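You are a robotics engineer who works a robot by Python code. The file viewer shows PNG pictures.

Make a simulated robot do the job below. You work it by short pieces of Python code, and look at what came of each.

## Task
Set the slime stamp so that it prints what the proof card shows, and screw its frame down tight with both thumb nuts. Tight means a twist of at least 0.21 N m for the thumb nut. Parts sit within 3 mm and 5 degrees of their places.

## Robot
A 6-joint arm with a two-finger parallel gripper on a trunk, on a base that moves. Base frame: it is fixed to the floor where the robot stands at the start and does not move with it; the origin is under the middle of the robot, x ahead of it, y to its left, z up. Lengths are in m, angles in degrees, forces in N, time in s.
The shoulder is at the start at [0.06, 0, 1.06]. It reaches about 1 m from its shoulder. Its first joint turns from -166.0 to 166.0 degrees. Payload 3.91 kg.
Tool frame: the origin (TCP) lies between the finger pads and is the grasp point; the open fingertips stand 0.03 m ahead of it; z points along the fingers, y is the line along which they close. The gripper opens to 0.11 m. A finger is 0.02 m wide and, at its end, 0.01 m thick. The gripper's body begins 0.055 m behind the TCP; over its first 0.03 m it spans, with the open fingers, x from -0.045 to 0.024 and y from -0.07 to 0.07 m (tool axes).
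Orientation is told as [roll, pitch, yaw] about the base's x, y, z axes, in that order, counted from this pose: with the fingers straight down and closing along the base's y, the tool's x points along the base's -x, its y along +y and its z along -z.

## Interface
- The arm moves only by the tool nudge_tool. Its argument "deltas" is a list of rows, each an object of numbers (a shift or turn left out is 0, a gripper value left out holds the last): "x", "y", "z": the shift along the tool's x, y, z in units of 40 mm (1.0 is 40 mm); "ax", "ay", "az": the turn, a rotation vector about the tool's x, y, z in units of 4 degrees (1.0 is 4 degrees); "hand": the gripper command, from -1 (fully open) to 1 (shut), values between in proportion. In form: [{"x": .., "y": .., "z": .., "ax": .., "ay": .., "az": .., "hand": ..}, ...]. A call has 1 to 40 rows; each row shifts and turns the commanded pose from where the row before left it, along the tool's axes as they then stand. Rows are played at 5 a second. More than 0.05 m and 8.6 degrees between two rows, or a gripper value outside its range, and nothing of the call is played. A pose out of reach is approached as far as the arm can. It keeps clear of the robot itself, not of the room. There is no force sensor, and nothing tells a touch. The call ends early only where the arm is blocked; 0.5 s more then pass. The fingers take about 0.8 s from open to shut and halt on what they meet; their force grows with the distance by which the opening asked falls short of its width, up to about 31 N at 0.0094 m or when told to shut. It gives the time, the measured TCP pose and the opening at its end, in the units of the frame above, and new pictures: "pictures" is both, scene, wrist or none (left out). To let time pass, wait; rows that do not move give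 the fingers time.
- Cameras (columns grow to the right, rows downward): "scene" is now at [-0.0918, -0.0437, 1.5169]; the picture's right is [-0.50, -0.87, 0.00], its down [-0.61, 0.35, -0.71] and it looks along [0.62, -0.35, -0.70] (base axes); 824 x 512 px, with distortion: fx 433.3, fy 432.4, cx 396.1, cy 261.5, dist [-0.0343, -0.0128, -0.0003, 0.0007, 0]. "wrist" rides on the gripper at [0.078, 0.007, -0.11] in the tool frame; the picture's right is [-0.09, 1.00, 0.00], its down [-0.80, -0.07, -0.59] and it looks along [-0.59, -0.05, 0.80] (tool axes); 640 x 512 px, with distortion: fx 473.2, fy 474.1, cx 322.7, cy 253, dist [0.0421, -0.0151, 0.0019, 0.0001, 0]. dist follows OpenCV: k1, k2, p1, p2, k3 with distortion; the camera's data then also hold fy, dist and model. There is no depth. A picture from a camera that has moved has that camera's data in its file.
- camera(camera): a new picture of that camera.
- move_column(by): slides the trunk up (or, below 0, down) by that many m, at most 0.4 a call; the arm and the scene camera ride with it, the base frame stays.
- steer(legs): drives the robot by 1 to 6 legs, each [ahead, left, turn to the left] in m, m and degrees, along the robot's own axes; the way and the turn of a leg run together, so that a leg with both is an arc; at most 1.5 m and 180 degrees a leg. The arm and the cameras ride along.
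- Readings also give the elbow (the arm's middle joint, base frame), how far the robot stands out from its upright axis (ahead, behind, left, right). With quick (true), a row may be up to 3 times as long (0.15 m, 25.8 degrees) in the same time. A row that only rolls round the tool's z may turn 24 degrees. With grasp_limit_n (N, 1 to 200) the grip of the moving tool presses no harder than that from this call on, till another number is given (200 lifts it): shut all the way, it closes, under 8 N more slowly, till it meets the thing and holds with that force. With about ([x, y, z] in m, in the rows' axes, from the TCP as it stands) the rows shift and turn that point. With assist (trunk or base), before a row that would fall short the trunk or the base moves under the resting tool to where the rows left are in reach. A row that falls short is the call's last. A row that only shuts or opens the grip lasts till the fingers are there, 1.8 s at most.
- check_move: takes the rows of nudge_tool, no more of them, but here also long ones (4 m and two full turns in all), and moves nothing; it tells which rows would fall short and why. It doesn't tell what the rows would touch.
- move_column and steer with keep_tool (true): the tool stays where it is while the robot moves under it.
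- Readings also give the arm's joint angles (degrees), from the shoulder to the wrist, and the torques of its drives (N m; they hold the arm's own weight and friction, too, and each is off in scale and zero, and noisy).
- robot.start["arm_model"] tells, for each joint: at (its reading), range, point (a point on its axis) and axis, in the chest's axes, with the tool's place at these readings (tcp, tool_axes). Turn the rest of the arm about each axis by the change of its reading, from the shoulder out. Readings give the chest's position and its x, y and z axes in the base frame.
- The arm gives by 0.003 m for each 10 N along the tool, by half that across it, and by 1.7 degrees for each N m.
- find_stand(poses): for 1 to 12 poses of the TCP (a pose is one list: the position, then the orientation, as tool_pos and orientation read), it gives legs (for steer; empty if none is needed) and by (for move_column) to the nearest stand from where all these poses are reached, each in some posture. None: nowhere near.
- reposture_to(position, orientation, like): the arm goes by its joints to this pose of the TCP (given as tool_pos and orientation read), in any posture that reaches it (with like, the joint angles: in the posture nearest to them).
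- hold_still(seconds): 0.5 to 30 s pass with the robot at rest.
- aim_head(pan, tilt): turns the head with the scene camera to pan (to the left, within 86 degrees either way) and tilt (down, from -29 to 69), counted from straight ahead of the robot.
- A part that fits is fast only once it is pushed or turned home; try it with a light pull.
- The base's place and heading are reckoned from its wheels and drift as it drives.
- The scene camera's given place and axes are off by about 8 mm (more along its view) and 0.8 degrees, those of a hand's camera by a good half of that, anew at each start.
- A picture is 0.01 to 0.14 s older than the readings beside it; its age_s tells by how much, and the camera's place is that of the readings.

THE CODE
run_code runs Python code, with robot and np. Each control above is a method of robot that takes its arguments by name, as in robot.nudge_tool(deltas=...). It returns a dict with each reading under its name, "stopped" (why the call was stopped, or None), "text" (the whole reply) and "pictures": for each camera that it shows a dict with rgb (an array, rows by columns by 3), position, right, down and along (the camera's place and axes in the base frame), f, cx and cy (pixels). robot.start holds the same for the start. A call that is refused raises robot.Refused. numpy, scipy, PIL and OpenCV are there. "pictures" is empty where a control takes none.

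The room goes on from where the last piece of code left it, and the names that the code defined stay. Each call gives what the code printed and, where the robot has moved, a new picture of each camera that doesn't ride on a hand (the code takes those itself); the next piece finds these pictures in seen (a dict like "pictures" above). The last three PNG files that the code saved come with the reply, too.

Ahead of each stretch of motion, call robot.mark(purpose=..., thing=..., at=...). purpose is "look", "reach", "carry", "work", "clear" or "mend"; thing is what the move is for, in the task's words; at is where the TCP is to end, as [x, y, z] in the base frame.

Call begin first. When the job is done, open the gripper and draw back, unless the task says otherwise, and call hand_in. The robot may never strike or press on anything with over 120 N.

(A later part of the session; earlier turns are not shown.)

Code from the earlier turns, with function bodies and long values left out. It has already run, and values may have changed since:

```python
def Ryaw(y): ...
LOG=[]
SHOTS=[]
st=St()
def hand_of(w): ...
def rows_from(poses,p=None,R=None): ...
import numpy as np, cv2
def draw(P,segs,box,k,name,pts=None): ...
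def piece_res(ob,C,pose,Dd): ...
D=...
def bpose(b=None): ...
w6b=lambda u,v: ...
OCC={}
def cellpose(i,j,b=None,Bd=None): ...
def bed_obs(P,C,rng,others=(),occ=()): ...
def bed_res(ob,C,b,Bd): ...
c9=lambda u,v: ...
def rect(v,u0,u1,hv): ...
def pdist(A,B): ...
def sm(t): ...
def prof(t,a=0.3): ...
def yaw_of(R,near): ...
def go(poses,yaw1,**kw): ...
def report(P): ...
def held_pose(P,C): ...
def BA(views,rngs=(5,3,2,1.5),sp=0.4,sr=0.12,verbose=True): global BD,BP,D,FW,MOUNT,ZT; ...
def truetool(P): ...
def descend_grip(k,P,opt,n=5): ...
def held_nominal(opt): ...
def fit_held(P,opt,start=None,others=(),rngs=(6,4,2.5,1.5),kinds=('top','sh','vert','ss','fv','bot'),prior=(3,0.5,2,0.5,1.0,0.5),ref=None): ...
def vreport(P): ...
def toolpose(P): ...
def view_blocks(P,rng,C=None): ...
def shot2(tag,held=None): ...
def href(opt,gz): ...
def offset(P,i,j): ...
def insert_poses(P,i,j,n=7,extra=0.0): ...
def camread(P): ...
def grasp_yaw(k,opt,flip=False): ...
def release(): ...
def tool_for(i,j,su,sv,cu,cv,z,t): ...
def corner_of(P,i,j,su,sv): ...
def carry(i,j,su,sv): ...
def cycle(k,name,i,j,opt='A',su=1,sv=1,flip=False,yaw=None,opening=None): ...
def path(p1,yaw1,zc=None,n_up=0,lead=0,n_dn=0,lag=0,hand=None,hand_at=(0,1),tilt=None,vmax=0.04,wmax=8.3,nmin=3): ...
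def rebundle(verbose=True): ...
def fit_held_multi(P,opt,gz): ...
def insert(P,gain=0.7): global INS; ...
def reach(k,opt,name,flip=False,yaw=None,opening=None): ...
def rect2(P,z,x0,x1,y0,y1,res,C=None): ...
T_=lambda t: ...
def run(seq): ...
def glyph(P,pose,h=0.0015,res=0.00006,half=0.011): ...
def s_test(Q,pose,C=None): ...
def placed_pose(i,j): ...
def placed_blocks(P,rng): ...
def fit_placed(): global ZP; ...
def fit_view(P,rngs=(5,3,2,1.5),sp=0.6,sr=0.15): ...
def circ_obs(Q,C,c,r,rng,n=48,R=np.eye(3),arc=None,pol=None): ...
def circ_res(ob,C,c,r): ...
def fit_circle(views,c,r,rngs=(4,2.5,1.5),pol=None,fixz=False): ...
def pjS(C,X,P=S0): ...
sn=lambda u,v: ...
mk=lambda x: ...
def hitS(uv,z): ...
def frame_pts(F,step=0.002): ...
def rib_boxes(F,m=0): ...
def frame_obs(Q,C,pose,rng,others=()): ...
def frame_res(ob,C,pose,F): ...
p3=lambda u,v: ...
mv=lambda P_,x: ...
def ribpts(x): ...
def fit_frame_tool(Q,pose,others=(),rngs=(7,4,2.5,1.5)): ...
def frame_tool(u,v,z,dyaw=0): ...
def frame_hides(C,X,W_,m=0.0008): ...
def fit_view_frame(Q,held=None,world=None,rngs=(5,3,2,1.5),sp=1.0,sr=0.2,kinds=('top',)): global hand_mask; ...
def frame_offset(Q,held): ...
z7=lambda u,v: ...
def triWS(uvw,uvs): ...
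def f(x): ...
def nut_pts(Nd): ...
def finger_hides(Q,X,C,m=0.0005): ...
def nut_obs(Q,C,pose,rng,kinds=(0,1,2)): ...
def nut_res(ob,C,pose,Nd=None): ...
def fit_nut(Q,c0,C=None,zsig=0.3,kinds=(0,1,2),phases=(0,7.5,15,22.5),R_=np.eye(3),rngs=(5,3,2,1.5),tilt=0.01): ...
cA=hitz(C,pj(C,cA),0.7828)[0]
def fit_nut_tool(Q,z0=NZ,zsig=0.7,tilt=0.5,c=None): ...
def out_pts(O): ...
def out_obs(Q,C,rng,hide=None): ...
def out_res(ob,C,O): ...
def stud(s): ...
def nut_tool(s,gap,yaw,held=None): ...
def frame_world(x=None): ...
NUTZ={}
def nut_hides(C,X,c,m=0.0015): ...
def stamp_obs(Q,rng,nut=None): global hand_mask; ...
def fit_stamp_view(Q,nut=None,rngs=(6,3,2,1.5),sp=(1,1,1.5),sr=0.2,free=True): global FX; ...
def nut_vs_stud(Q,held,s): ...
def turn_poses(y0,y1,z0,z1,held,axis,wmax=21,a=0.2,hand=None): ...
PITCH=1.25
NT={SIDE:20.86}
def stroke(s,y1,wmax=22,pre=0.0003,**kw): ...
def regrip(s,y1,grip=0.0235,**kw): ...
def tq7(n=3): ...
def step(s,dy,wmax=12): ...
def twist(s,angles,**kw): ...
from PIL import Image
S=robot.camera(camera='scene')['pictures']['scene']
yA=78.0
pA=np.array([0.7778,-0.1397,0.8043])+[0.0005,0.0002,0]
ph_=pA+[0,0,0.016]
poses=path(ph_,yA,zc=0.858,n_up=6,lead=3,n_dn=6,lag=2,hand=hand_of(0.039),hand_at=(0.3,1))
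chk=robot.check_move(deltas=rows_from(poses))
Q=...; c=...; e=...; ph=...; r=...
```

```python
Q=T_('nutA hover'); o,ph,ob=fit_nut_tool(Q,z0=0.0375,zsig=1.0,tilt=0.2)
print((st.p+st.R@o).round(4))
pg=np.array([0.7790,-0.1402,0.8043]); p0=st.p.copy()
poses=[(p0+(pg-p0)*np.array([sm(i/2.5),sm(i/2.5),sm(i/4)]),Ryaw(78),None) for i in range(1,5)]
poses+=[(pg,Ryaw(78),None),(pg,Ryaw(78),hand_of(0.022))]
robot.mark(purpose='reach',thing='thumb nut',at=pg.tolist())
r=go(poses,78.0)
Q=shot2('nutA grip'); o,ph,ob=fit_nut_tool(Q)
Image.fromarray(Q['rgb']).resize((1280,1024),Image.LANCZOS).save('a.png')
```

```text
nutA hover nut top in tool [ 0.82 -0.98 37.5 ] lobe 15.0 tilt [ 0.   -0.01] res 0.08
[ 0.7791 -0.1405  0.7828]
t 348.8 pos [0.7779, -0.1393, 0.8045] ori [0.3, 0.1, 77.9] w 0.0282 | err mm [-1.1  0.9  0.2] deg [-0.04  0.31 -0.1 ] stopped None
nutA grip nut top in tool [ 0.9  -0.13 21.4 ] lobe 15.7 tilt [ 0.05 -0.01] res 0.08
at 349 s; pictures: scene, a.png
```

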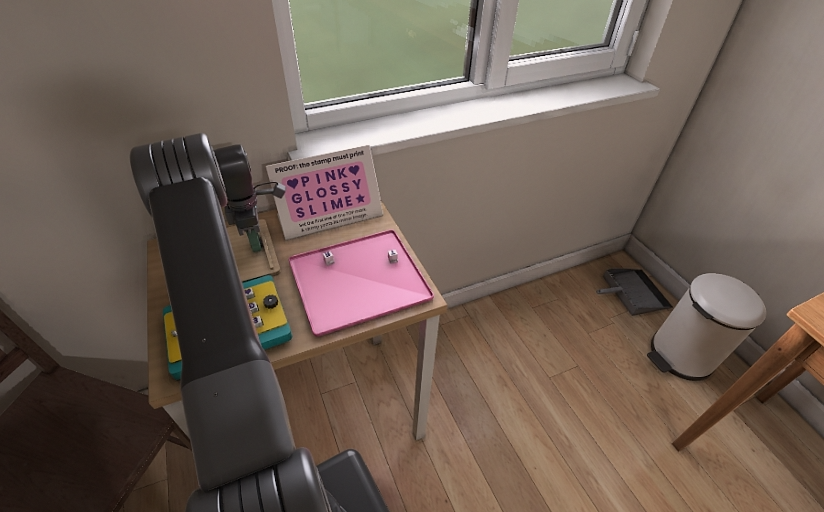

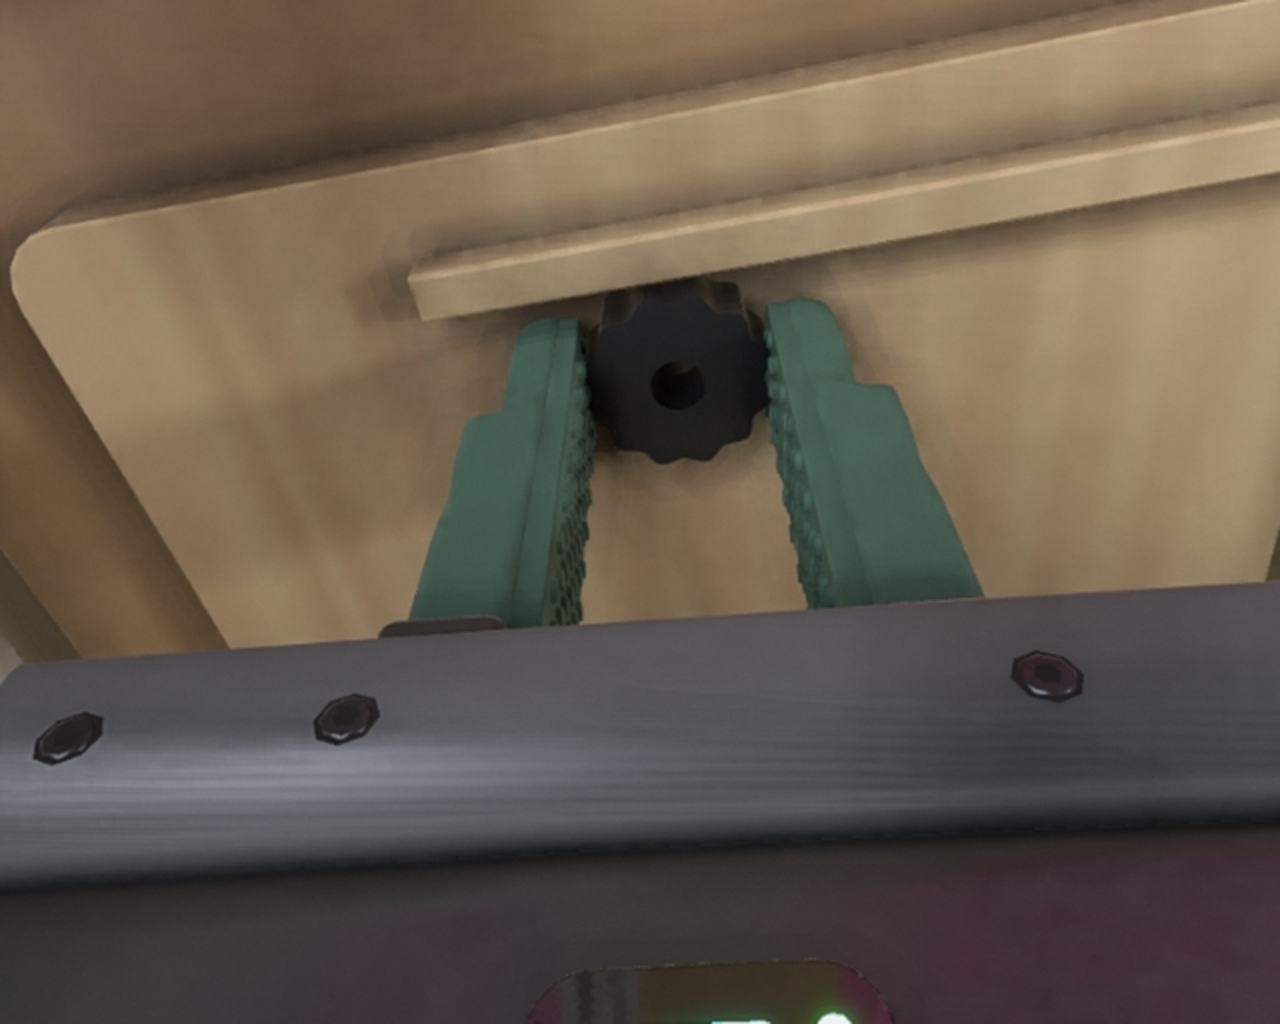

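```python
NH=np.array([0.0009,-0.00013,0.0214]); SIDE=1; NUTZ[-1]=16.6
p1,R1=nut_tool(SIDE,4,175); p1=p1+[0.0006,0.0002,-0.0002]
poses=path(p1,175.0,zc=0.860,n_up=6,lead=2,n_dn=6,lag=2)
for p,R,h in poses: print(p.round(4),round(yaw_of(R,120),1),'dist to stud',round(np.linalg.norm((p-p1)[:2])*1e3,1))
chk=robot.check_move(deltas=rows_from(poses)); print(chk['text'])
assert 'every row is in reach' in chk['text']
robot.mark(purpose='carry',thing='thumb nut',at=p1.tolist())
r=go(poses,175.0); print(r['joint angles'])
Q=shot2('nutA over stud'); o,ph,ob=fit_nut_tool(Q,c=NH)
segs=fit_stamp_view(Q,o,free=False); d=nut_vs_stud(Q,o,SIDE)
draw(Q,segs,(0,0,640,512),2,'a.png')
Image.fromarray(Q['rgb']).resize((1280,1024),Image.LANCZOS).save('b.png')
```

```text
[ 0.779  -0.1402  0.808 ] 78.0 dist to stud 301.4
[ 0.779  -0.1402  0.8182] 78.0 dist to stud 301.4
[ 0.7785 -0.1396  0.8322] 78.3 dist to stud 300.6
[ 0.7751 -0.1357  0.8461] 79.9 dist to stud 295.5
[ 0.7671 -0.1264  0.8563] 83.9 dist to stud 283.2
[ 0.7542 -0.1117  0.86  ] 90.2 dist to stud 263.6
[ 0.7383 -0.0933  0.86  ] 98.0 dist to stud 239.4
[ 0.7217 -0.0742  0.86  ] 106.1 dist to stud 214.0
[ 0.7051 -0.0551  0.86  ] 114.3 dist to stud 188.7
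[ 0.6885 -0.036   0.86  ] 122.4 dist to stud 163.4
[ 0.6719 -0.0169  0.86  ] 130.6 dist to stud 138.0
[0.6553 0.0023 0.86  ] 138.7 dist to stud 112.7
[0.6387 0.0214 0.86  ] 146.9 dist to stud 87.4
[0.6221 0.0405 0.86  ] 155.0 dist to stud 62.1
[0.6061 0.0588 0.86  ] 162.8 dist to stud 37.8
[0.5933 0.0736 0.8585] 169.1 dist to stud 18.2
[0.5853 0.0829 0.8543] 173.1 dist to stud 5.9
[0.5819 0.0868 0.8487] 174.7 dist to stud 0.8
[0.5814 0.0874 0.843 ] 175.0 dist to stud 0.0
[0.5814 0.0874 0.8389] 175.0 dist to stud 0.0
[0.5814 0.0874 0.8373] 175.0 dist to stud 0.0
every row is in reach
t 354.1 pos [0.58, 0.0883, 0.8382] ori [0.1, -0.3, 174.8] w 0.0282 | err mm [-1.4  0.9  0.9] deg [-0.07  0.31 -0.2 ] stopped None
[-16.7, 54.9, 0.0, 83.8, 0.1, 41.5, -158.2]
nutA over stud nut top in tool [ 0.86 -0.12 21.53] lobe 15.7 tilt [ 0.03 -0.  ] res 0.08
nutA over stud view d [-0.39  0.24  0.3  -0.1   0.19  0.01] frame [-0.02 -1.09  4.69  0.23] n 507 16 34 res 0.18
nut - stud xy [0.1 0.4] underside over stud top 3.97 nut top over bed 32.17
at 354 s; pictures: scene, a.png, b.png
```

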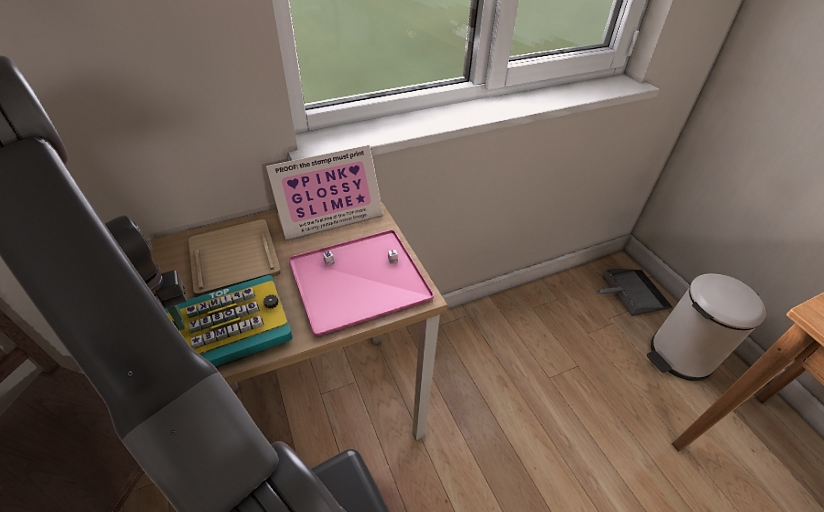

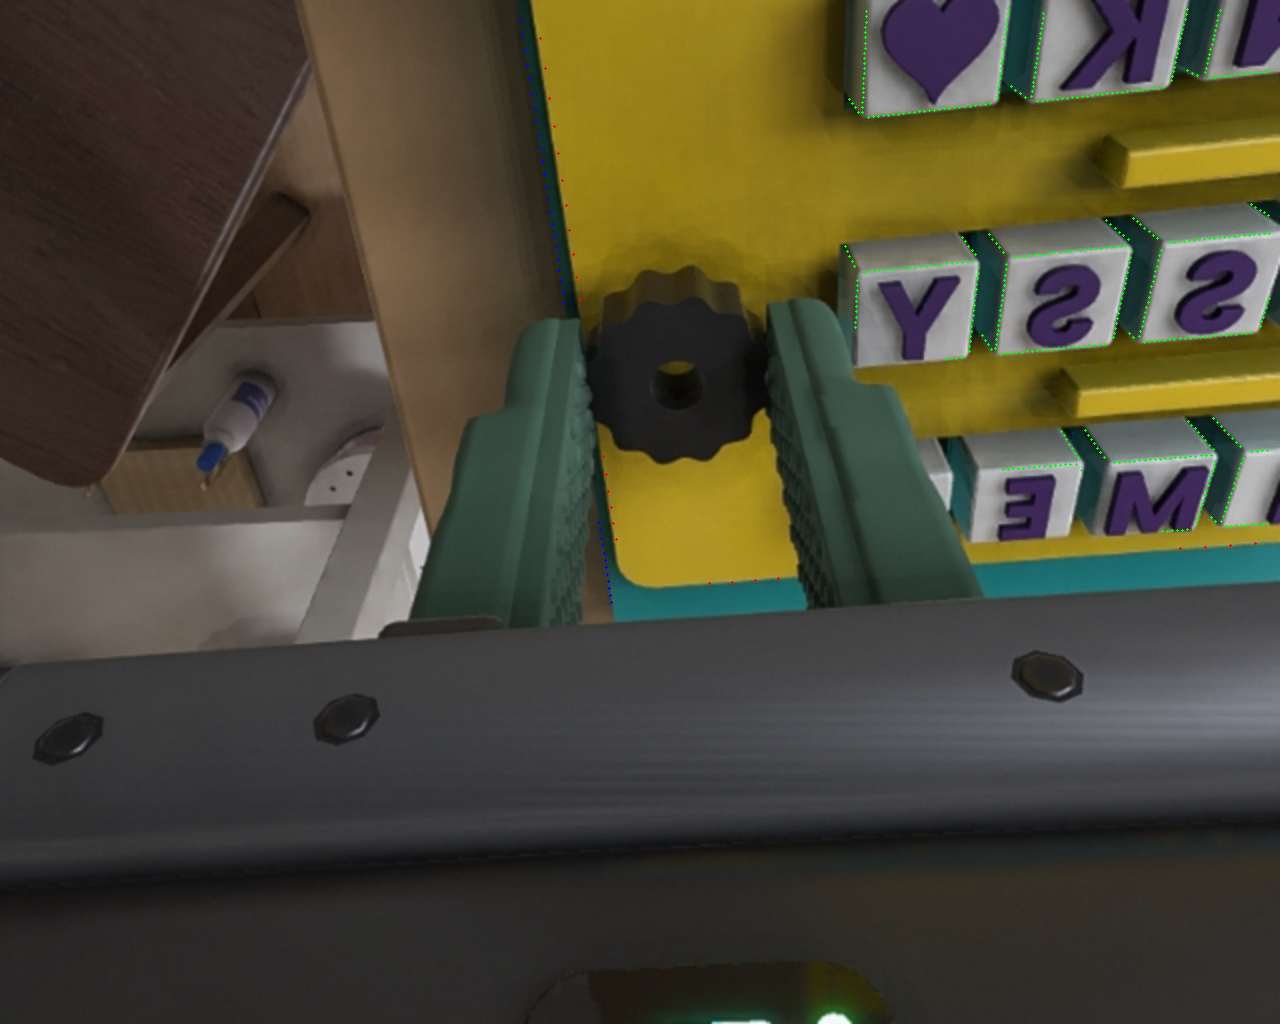

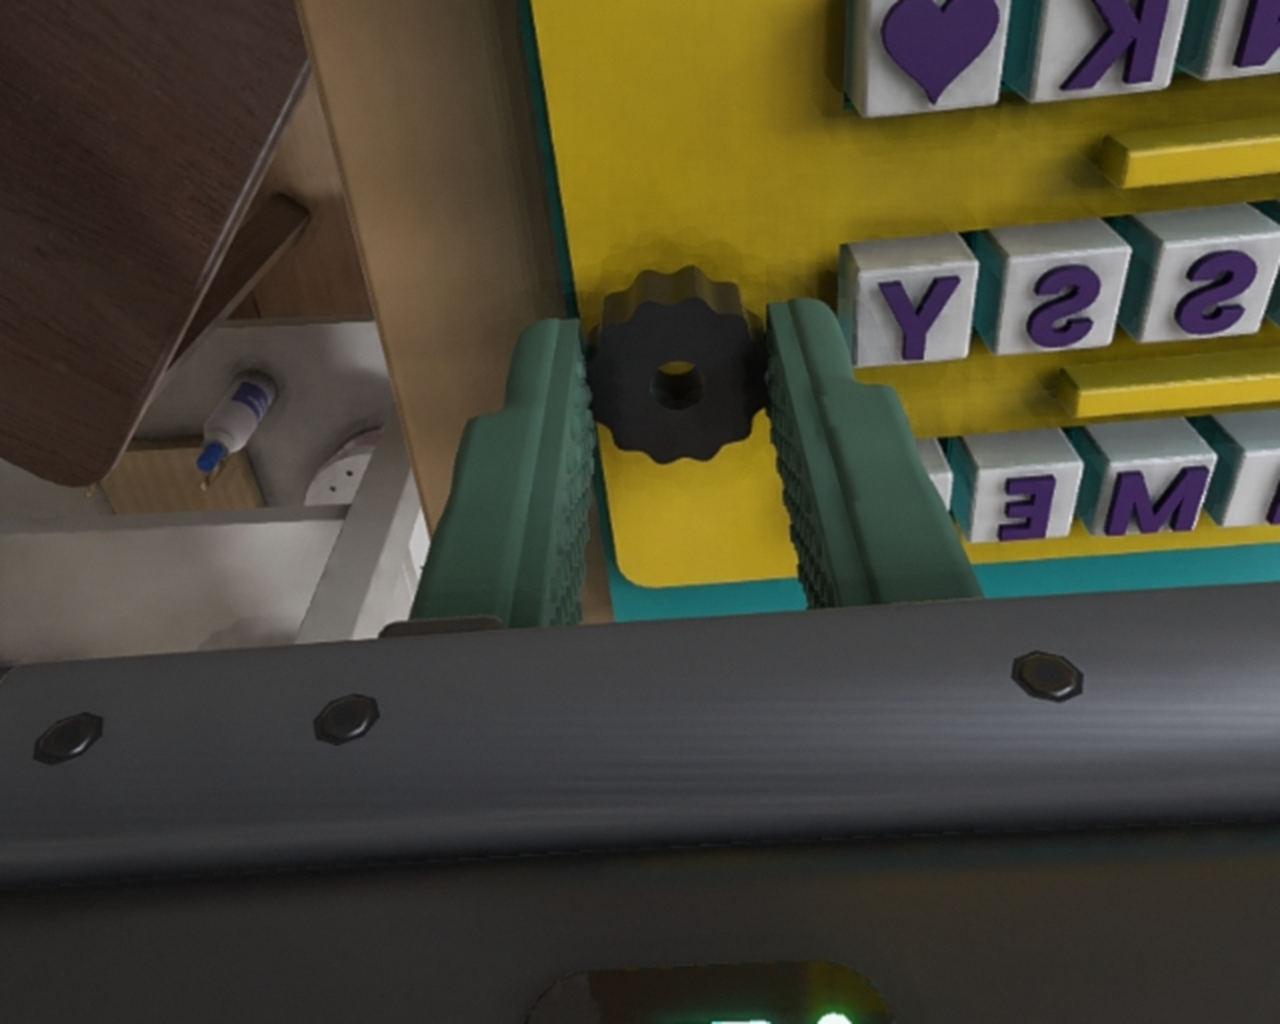

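```python
for t in ['nutB on stud','nutB on thread','nutB on thread2','nutB stroke1']:
    q=T_(t); print(t,q['cp'].round(4),q['d'].round(2))
NH=o.copy()
p0=st.p.copy(); pe=p0-np.array([0.1,0.35,3.97+7.6])*1e-3
poses=[(p0+(pe-p0)*np.array([sm(i/2),sm(i/2),sm(i/7)]),Ryaw(175),None) for i in range(1,8)]
robot.mark(purpose='carry',thing='thumb nut',at=pe.tolist())
r=go(poses,175.0); print(r['joint torques'], 'before', LOG[-2][2]['joint torques'])
Q=shot2('nutA on thread'); o,ph,ob=fit_nut_tool(Q,c=NH); Q['d'][:3]=[-0.4,0.2,1.0]
segs=fit_stamp_view(Q,o,free=False,sp=(1,1,2.5)); d=nut_vs_stud(Q,o,SIDE)
Image.fromarray(Q['rgb']).resize((1280,1024),Image.LANCZOS).save('b.png')
```

```text
nutB on stud [ 0.5659 -0.1121  0.8309] [-0.6   0.07  0.48 -0.11  0.06 -0.35]
nutB on thread [ 0.5659 -0.1121  0.828 ] [-0.44 -0.18 -0.79 -0.09  0.1  -0.37]
nutB on thread2 [ 0.5659 -0.1121  0.8251] [-0.45 -0.16  2.08 -0.09  0.09 -0.38]
nutB stroke1 [ 0.5661 -0.1128  0.8249] [-0.42  0.04  1.19 -0.1  -0.06  0.34]
t 355.8 pos [0.5799, 0.0884, 0.8275] ori [0.1, -0.3, 174.9] w 0.0281 | err mm [-1.4  1.4  1.7] deg [-0.07  0.31 -0.1 ] stopped None
[-0.35, -18.18, 0.05, -4.85, -0.63, 0.14, 0.01] before [0.02, -18.85, -0.18, -7.21, -0.88, -0.1, 0.01]
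nutA on thread nut top in tool [ 1.12 -0.16 21.53] lobe 17.4 tilt [0.08 0.25] res 0.11
nutA on thread view d [-0.38  0.51  1.11 -0.11  0.1   0.05] frame [-0.02 -1.09  4.69  0.23] n 474 8 28 res 0.17
nut - stud xy [0.31 0.33] underside over stud top -6.79 nut top over bed 21.41
at 356 s; pictures: scene, b.png
```

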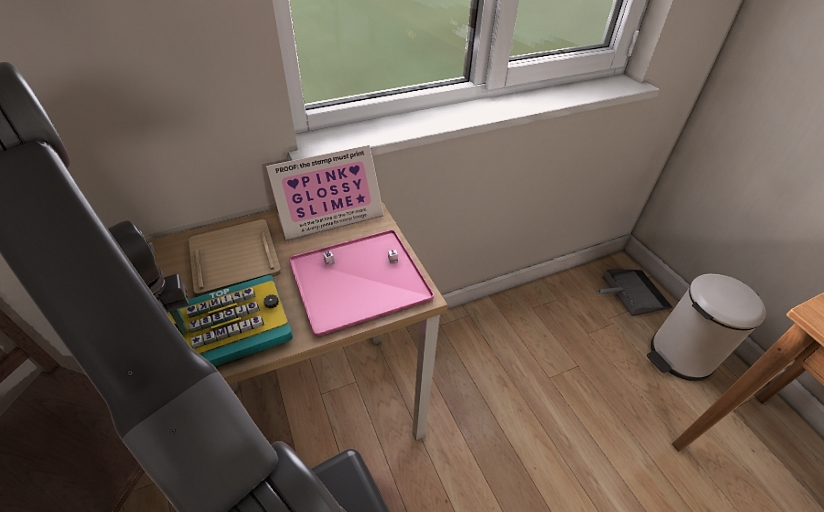

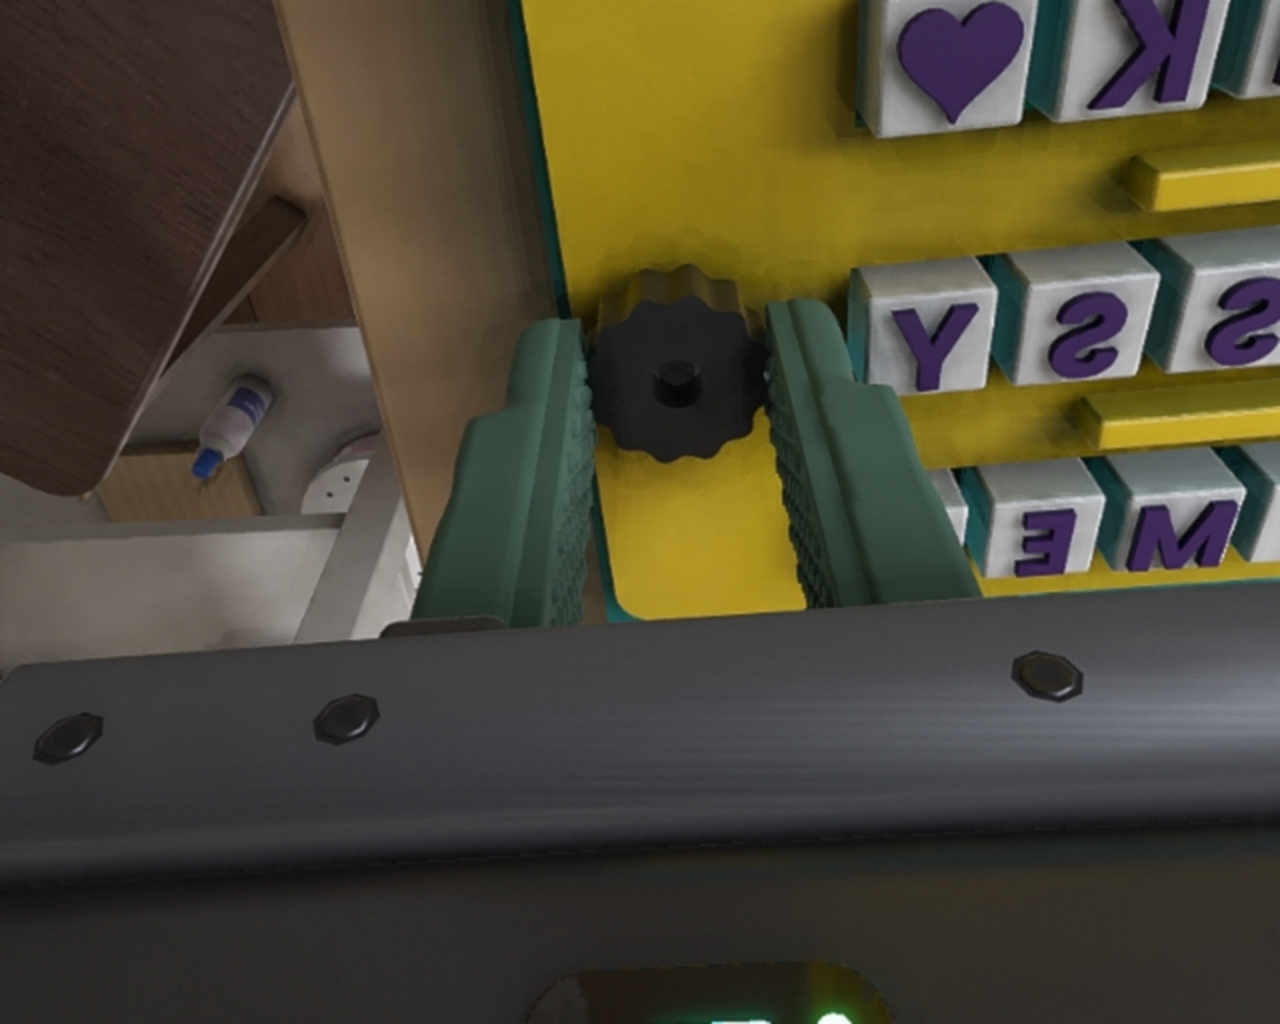

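```python
st.nh=o.copy(); st.ph=ph; NT[1]=21.6
AX=(st.p+st.R@np.r_[o[0]*0.6,0,0])[:2]; print(AX,stud(1),PITCH)
Q=stroke(1,-140,pre=0.0001)
print(st.last['joint angles'],NT)
Image.fromarray(Q['rgb']).resize((1280,1024),Image.LANCZOS).save('b.png')
```

```text
[0.58193067 0.08695458] [0.5816707  0.08721408 0.80014514] 1.25
t 359.7 pos [0.5803, 0.0872, 0.8264] ori [0.1, -0.2, -139.9] w 0.0275 | err mm [-1.1  0.8  1.8] deg [-0.21  0.09  0.1 ] stopped None
stroke nut top in tool [ 1.27 -0.12 21.34] lobe 21.9 tilt [-0.05  0.06] res 0.09
stroke view d [-0.36  0.31  0.91 -0.05  0.05  0.34] frame [-0.02 -1.09  4.69  0.23] n 298 17 34 res 0.23
nut - stud xy [0.28 0.43] underside over stud top -8.0 nut top over bed 20.2
torques [0.17, -16.79, -0.33, -4.45, -0.44, 0.14, -0.02] slip 4.5 predicted top 20.51
[-16.6, 56.2, 0.0, 84.0, -0.2, 39.8, 156.8] {-1: np.float64(16.752541827219673), 1: np.float64(20.354040286432703)}
at 360 s; pictures: scene, b.png
```

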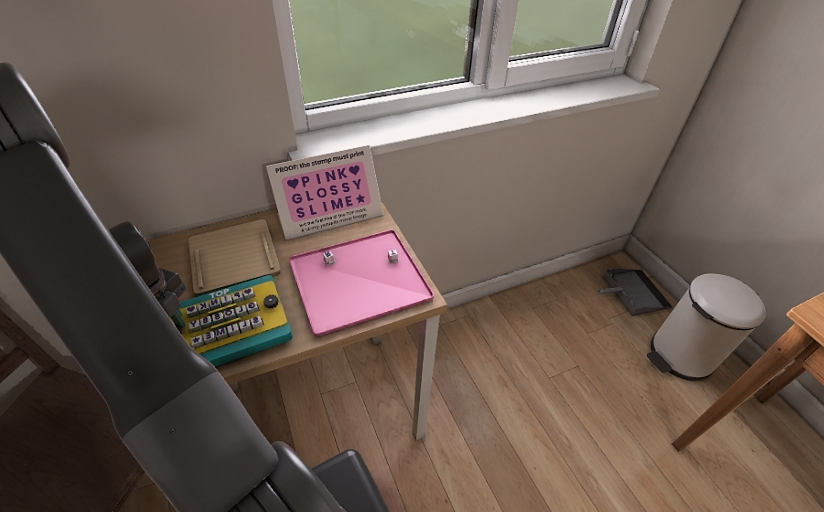

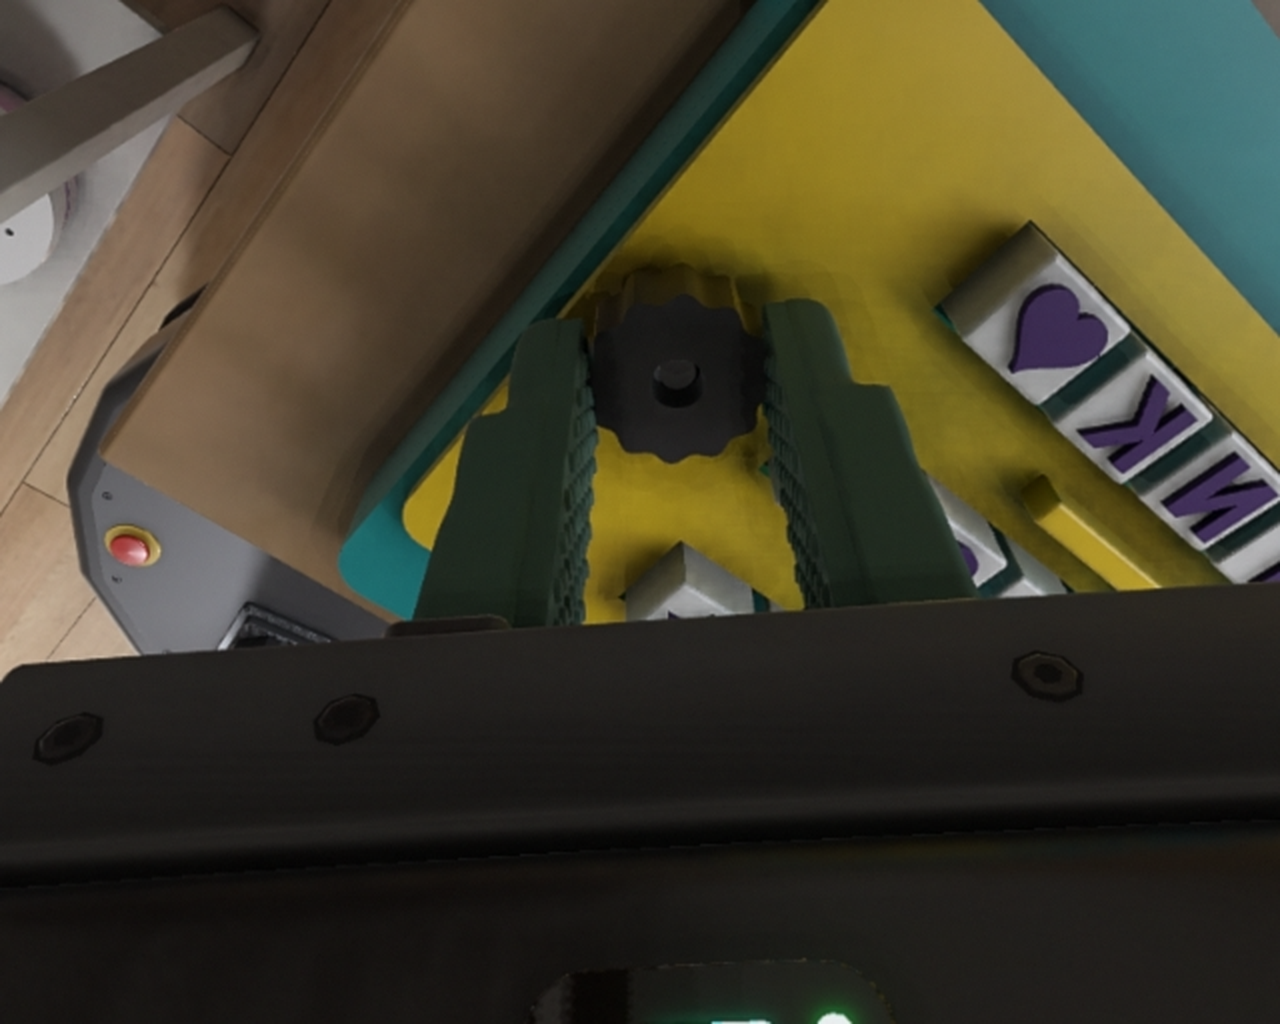

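```python
print(D)
o_,R_=bpose()
for c in OCC: 
    pass
print(OCC)
tags=[(q['tag'],i) for i,q in enumerate(SHOTS)][-26:]
ims=[]
for i,q in enumerate(SHOTS):
    if q['tag'] in ('nutB on thread2','nutB stroke1','stroke','nutA on thread','tight rest3'):
        im=np.clip((q['rgb'][165:215,315:365].astype(float)/255)**0.6*255*1.3,0,255).astype(np.uint8)
        ims.append(np.array(Image.fromarray(im).resize((300,300),Image.BICUBIC))); print(i,q['tag'])
while len(ims)%5: ims.append(np.zeros((300,300,3),np.uint8))
Image.fromarray(np.vstack([np.hstack(ims[i:i+5]) for i in range(0,len(ims),5)])).save('a.png')
```

```text
[0.00881621 0.00980402 0.02329287 0.01293573 0.00683222]
{(0, 1): 'P', (0, 0): 'H1', (0, 2): 'I2', (0, 3): 'N', (0, 4): 'K', (0, 5): 'H2', (1, 0): 'G', (1, 1): 'L1', (1, 2): 'O', (1, 3): 'S3', (1, 4): 'S2', (1, 5): 'Y', (2, 1): 'L2', (2, 2): 'I1', (2, 3): 'M', (2, 4): 'E', (2, 0): 'S1', (2, 5): 'star'}
78 nutB on thread2
79 nutB stroke1
81 stroke
83 stroke
85 stroke
87 stroke
97 tight rest3
103 nutA on thread
104 stroke
at 360 s; pictures: a.png
```

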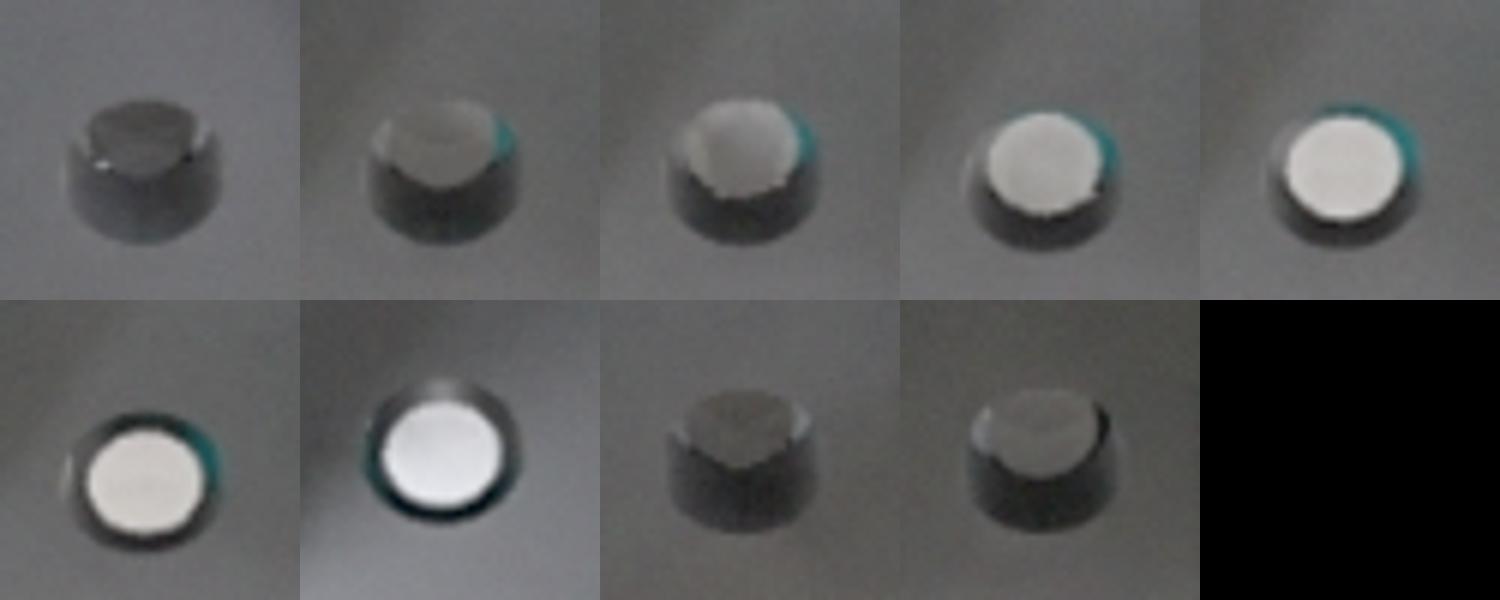

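```python
oY,RY=placed_pose(1,5); o_,R_=bpose(); print('Y block face from stud mm',(R_.T@(stud(1)-oY))[1]*1e3-D[1]*1e3, (R_.T@(stud(1)-oY))[1]*1e3-D[0]*1e3)
NT[1]=20.6
Q=regrip(1,130)
Q=stroke(1,-140); print(NT)
Image.fromarray(Q['rgb']).resize((1280,1024),Image.LANCZOS).save('b.png')
```

```text
Y block face from stud mm 30.538323496162974 31.526133743821376
t 364.4 pos [0.5808, 0.087, 0.8257] ori [0.0, -0.3, 130.0] w 0.0276 | err mm [-1.1  0.  -0. ] deg [ 0.23  0.19 -0.  ] stopped None
regrip nut top in tool [-0.06 -0.12 20.68] lobe 21.5 tilt [0.06 0.15] res 0.08
t 367.9 pos [0.58, 0.0874, 0.8252] ori [-0.2, -0.1, -139.9] w 0.0276 | err mm [-1.9  0.4  0.7] deg [0.09 0.21 0.1 ] stopped None
stroke nut top in tool [ 2.000e-02 -1.600e-01  2.053e+01] lobe 22.2 tilt [-0.17  0.07] res 0.08
stroke view d [ 0.17  0.58 -0.56  0.06  0.04  0.22] frame [-0.02 -1.09  4.69  0.23] n 231 18 30 res 0.24
nut - stud xy [0.34 0.54] underside over stud top -8.72 nut top over bed 19.48
torques [1.44, -19.56, -0.31, -6.75, -1.12, -0.14, -0.11] slip 0.7 predicted top 19.66
{-1: np.float64(16.752541827219673), 1: np.float64(19.570339838484934)}
at 368 s; pictures: scene, b.png
```

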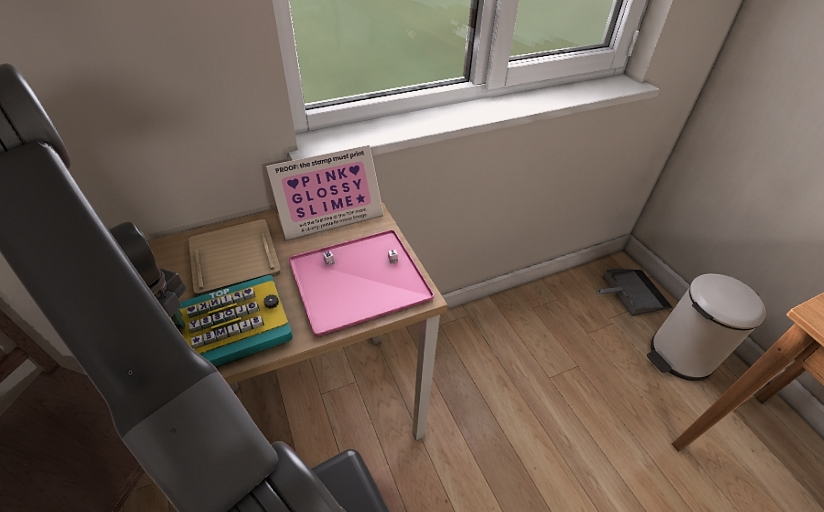

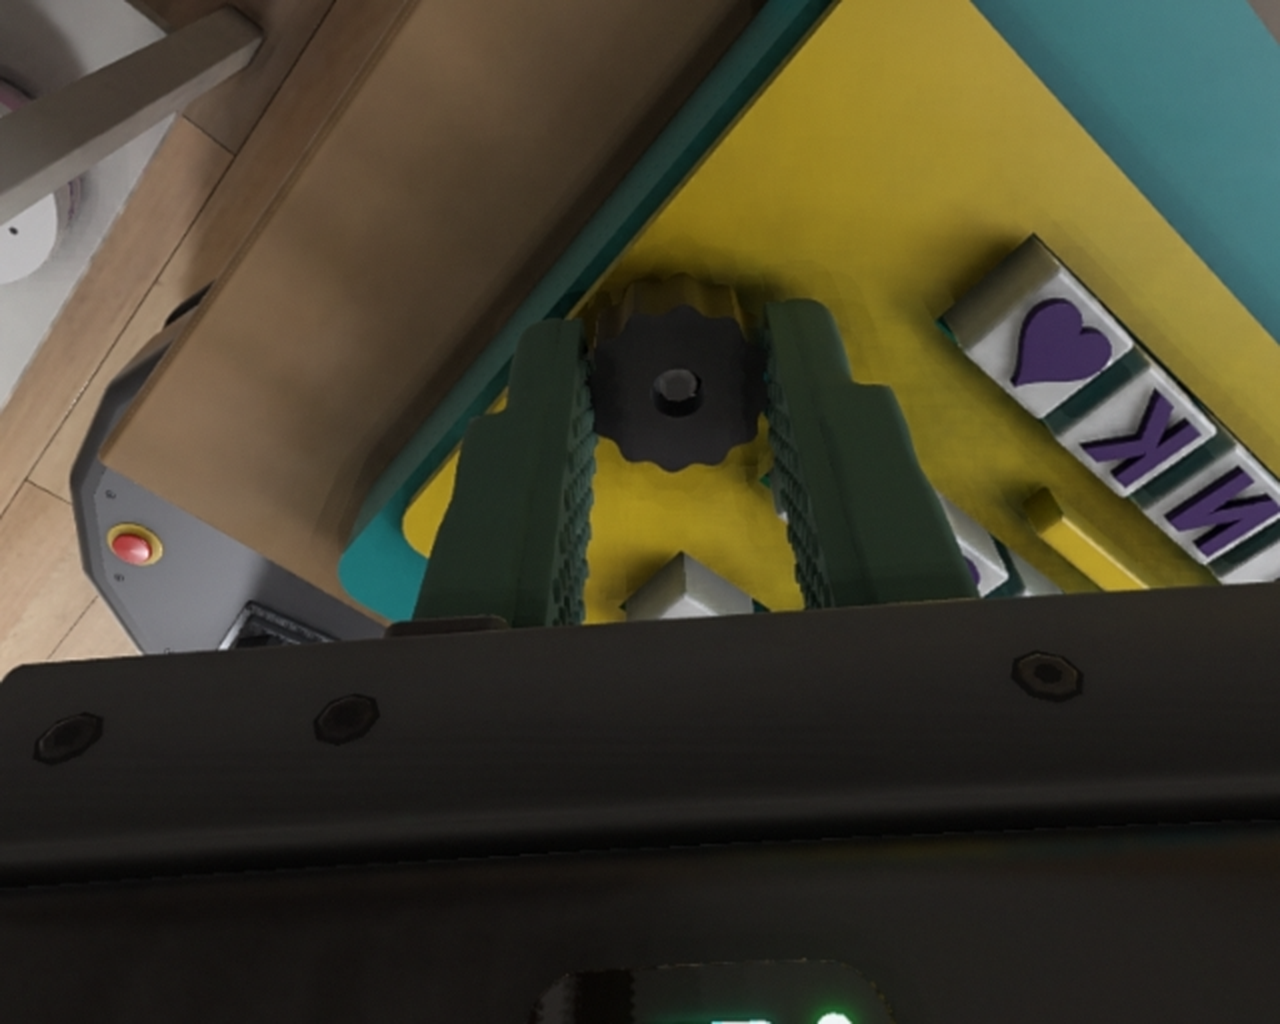

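```python
NT[1]+=0.25
for k in range(2):
    Q=regrip(1,130)
    Q=stroke(1,-140); print(NT); NT[1]+=0.15
ims=[]
for i,q in enumerate(SHOTS):
    if q['tag'] in ('nutB stroke1','stroke'):
        im=np.clip((q['rgb'][165:215,315:365].astype(float)/255)**0.6*255*1.3,0,255).astype(np.uint8)
        ims.append(np.array(Image.fromarray(im).resize((300,300),Image.BICUBIC))); print(i,q['tag'],q['width'])
while len(ims)%5: ims.append(np.zeros((300,300,3),np.uint8))
Image.fromarray(np.vstack([np.hstack(ims[i:i+5]) for i in range(0,len(ims),5)])).save('a.png')
Image.fromarray(Q['rgb']).resize((1280,1024),Image.LANCZOS).save('b.png')
```

```text
t 372.8 pos [0.5812, 0.0867, 0.8257] ori [0.0, 0.0, 130.1] w 0.0276 | err mm [-0.7 -0.3  0.7] deg [0.  0.  0.1] stopped None
regrip nut top in tool [-1.16 -0.12 21.53] lobe 22.2 tilt [-0.01  0.11] res 0.08
t 376.3 pos [0.5808, 0.0874, 0.8233] ori [-0.3, 0.1, -139.8] w 0.0276 | err mm [-1.2 -0.7 -0.4] deg [0.29 0.12 0.2 ] stopped None
stroke nut top in tool [-1.11 -0.11 21.47] lobe 22.4 tilt [-0.16  0.13] res 0.08
stroke view d [ 0.87  0.25 -0.59  0.   -0.01  0.14] frame [-0.02 -1.09  4.69  0.23] n 248 13 30 res 0.28
nut - stud xy [0.32 0.5 ] underside over stud top -10.48 nut top over bed 17.72
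torques [-0.56, -17.52, -0.17, -4.33, -0.38, 0.21, -0.01] slip 0.1 predicted top 18.88
{-1: np.float64(16.752541827219673), 1: np.float64(18.302891218563214)}
t 381.0 pos [0.5811, 0.0871, 0.8251] ori [0.2, -0.2, 130.2] w 0.0276 | err mm [-0.8  0.1  1.5] deg [0.02 0.28 0.2 ] stopped None
regrip nut top in tool [-0.55 -0.09 21.66] lobe 22.4 tilt [0.1  0.21] res 0.09
t 384.5 pos [0.5811, 0.0878, 0.8243] ori [0.0, -0.2, -139.9] w 0.0276 | err mm [-0.9  0.3  1.9] deg [-0.13  0.15  0.1 ] stopped None
stroke nut top in tool [-0.57 -0.11 21.69] lobe 22.7 tilt [-0.07  0.12] res 0.08
stroke view d [ 0.59  0.5   0.47 -0.04  0.05  0.26] frame [-0.02 -1.09  4.69  0.23] n 265 15 30 res 0.23
nut - stud xy [0.37 0.49] underside over stud top -11.01 nut top over bed 17.19
torques [-0.47, -17.64, -0.17, -4.82, -0.8, 0.07, -0.07] slip 0.3 predicted top 17.52
{-1: np.float64(16.752541827219673), 1: np.float64(17.353104251317227)}
79 nutB stroke1 0.0292
81 stroke 0.0292
83 stroke 0.0292
85 stroke 0.0291
87 stroke 0.0292
104 stroke 0.0275
106 stroke 0.0276
108 stroke 0.0276
110 stroke 0.0276
at 384 s; pictures: scene, a.png, b.png
```

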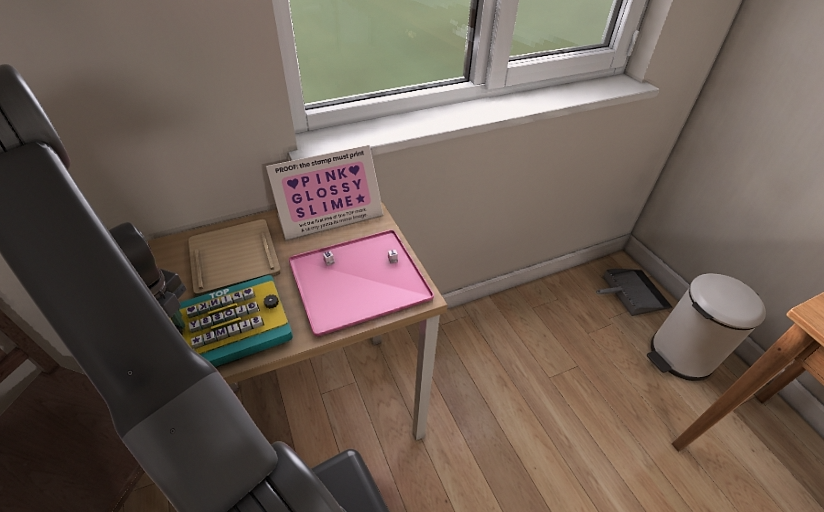

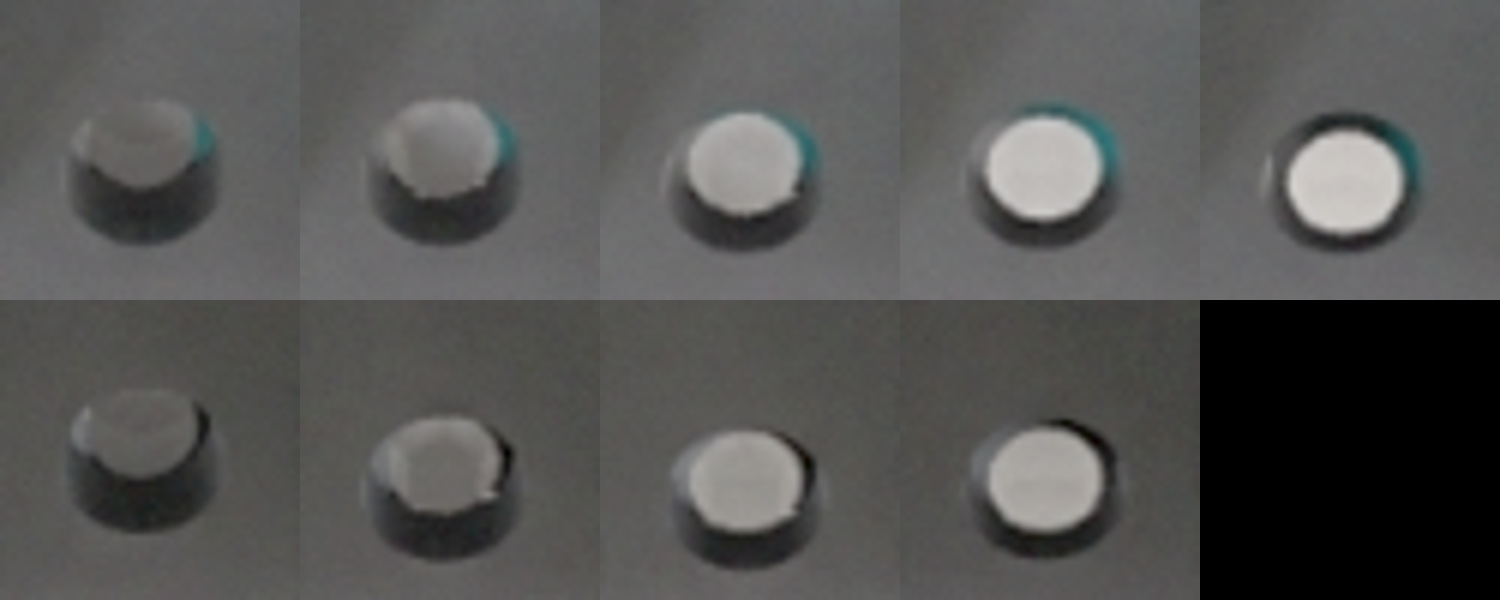

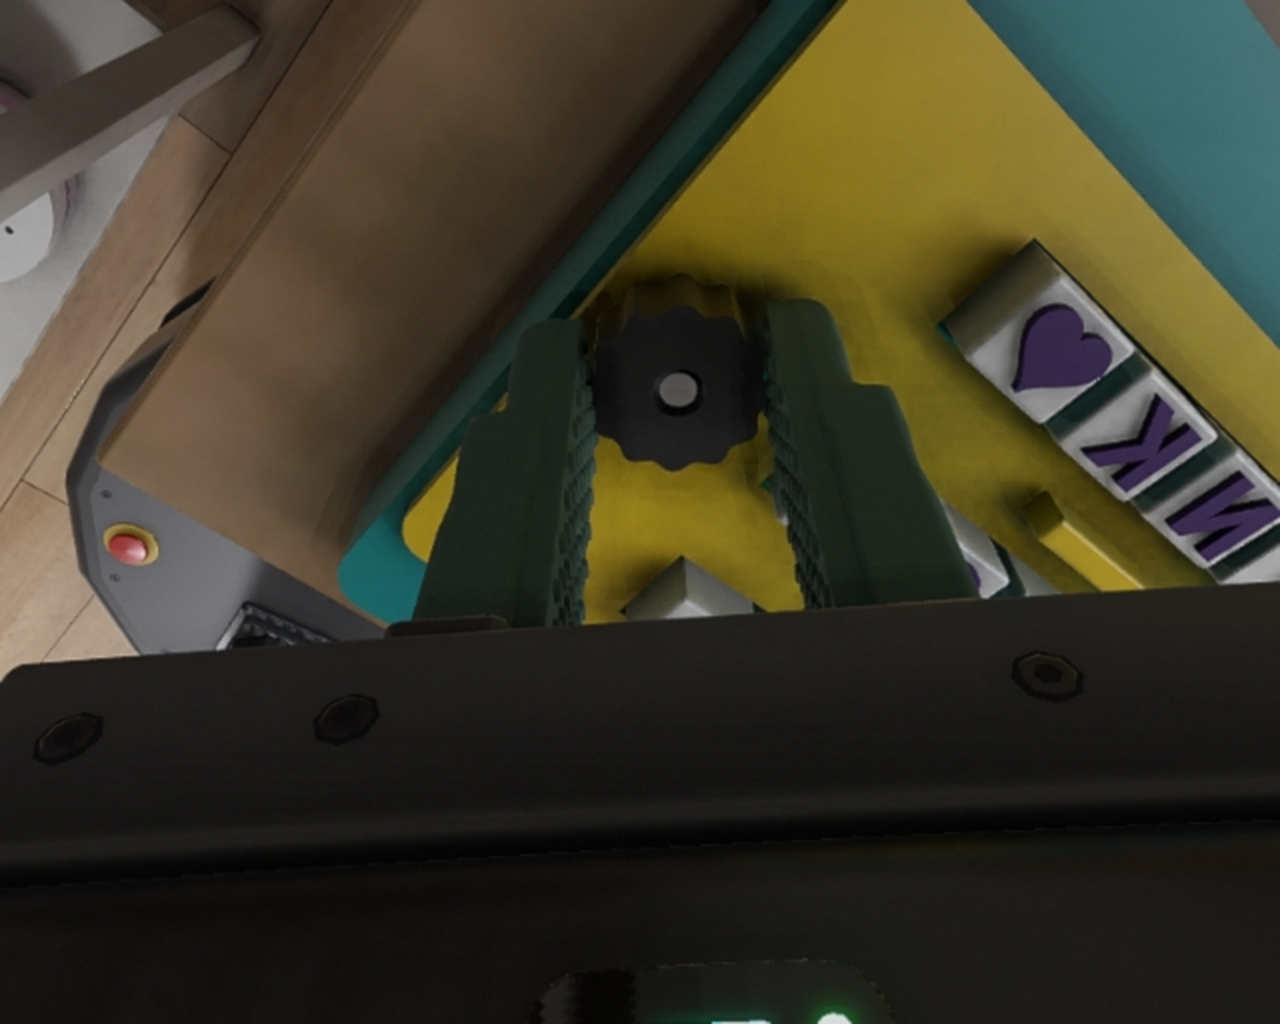

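```python
for l in LOG:
    if 315<l[2]['time']<342.2: print(l[2]['time'],round(yaw_of(l[1],60),1),l[2]['orientation'][2],l[2]['width'],l[2]['joint torques'][6])
NT[1]=17.8
Q=regrip(1,130)
Q=stroke(1,-140); print(NT)
Image.fromarray(Q['rgb']).resize((1280,1024),Image.LANCZOS).save('b.png')
ims=[]
for i,q in enumerate(SHOTS):
    if q['tag'] in ('nutB stroke1','stroke'):
        im=np.clip((q['rgb'][165:215,315:365].astype(float)/255)**0.6*255*1.3,0,255).astype(np.uint8)
        ims.append(np.array(Image.fromarray(im).resize((300,300),Image.BICUBIC)))
while len(ims)%5: ims.append(np.zeros((300,300,3),np.uint8))
Image.fromarray(np.vstack([np.hstack(ims[i:i+5]) for i in range(0,len(ims),5)])).save('a.png')
```

```text
316.1 220.0 -139.9 0.0292 -0.01
321.6 130.0 130.3 0.0291 0.01
323.3 70.0 70.6 0.0287 0.06
324.8 40.0 39.9 0.0288 0.0
326.2 32.0 32.2 0.0275 0.31
328.7 25.0 26.1 0.0276 0.23
331.1 16.0 17.4 0.0275 0.99
339.2 4.0 5.3 0.0282 0.82
t 389.4 pos [0.5827, 0.0868, 0.8239] ori [0.2, -0.2, 130.1] w 0.0276 | err mm [ 0.8 -0.2  1. ] deg [0.02 0.28 0.1 ] stopped None
regrip nut top in tool [-1.08 -0.11 21.27] lobe 22.4 tilt [0.09 0.12] res 0.07
t 392.9 pos [0.5817, 0.0885, 0.8226] ori [-0.2, -0.1, -140.0] w 0.0276 | err mm [-0.3  0.5  0.9] deg [ 0.09  0.21 -0.  ] stopped None
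stroke nut top in tool [-1.04 -0.14 21.15] lobe 22.6 tilt [-0.15  0.07] res 0.07
stroke view d [ 0.87  0.24 -0.59 -0.07  0.03  0.21] frame [-0.02 -1.09  4.69  0.23] n 229 16 28 res 0.22
nut - stud xy [0.33 0.46] underside over stud top -12.18 nut top over bed 16.02
torques [-0.22, -17.99, -0.38, -7.98, -0.91, -0.53, -0.04] slip 0.1 predicted top 16.86
{-1: np.float64(16.752541827219673), 1: np.float64(16.442396384676428)}
at 393 s; pictures: scene, b.png, a.png
```

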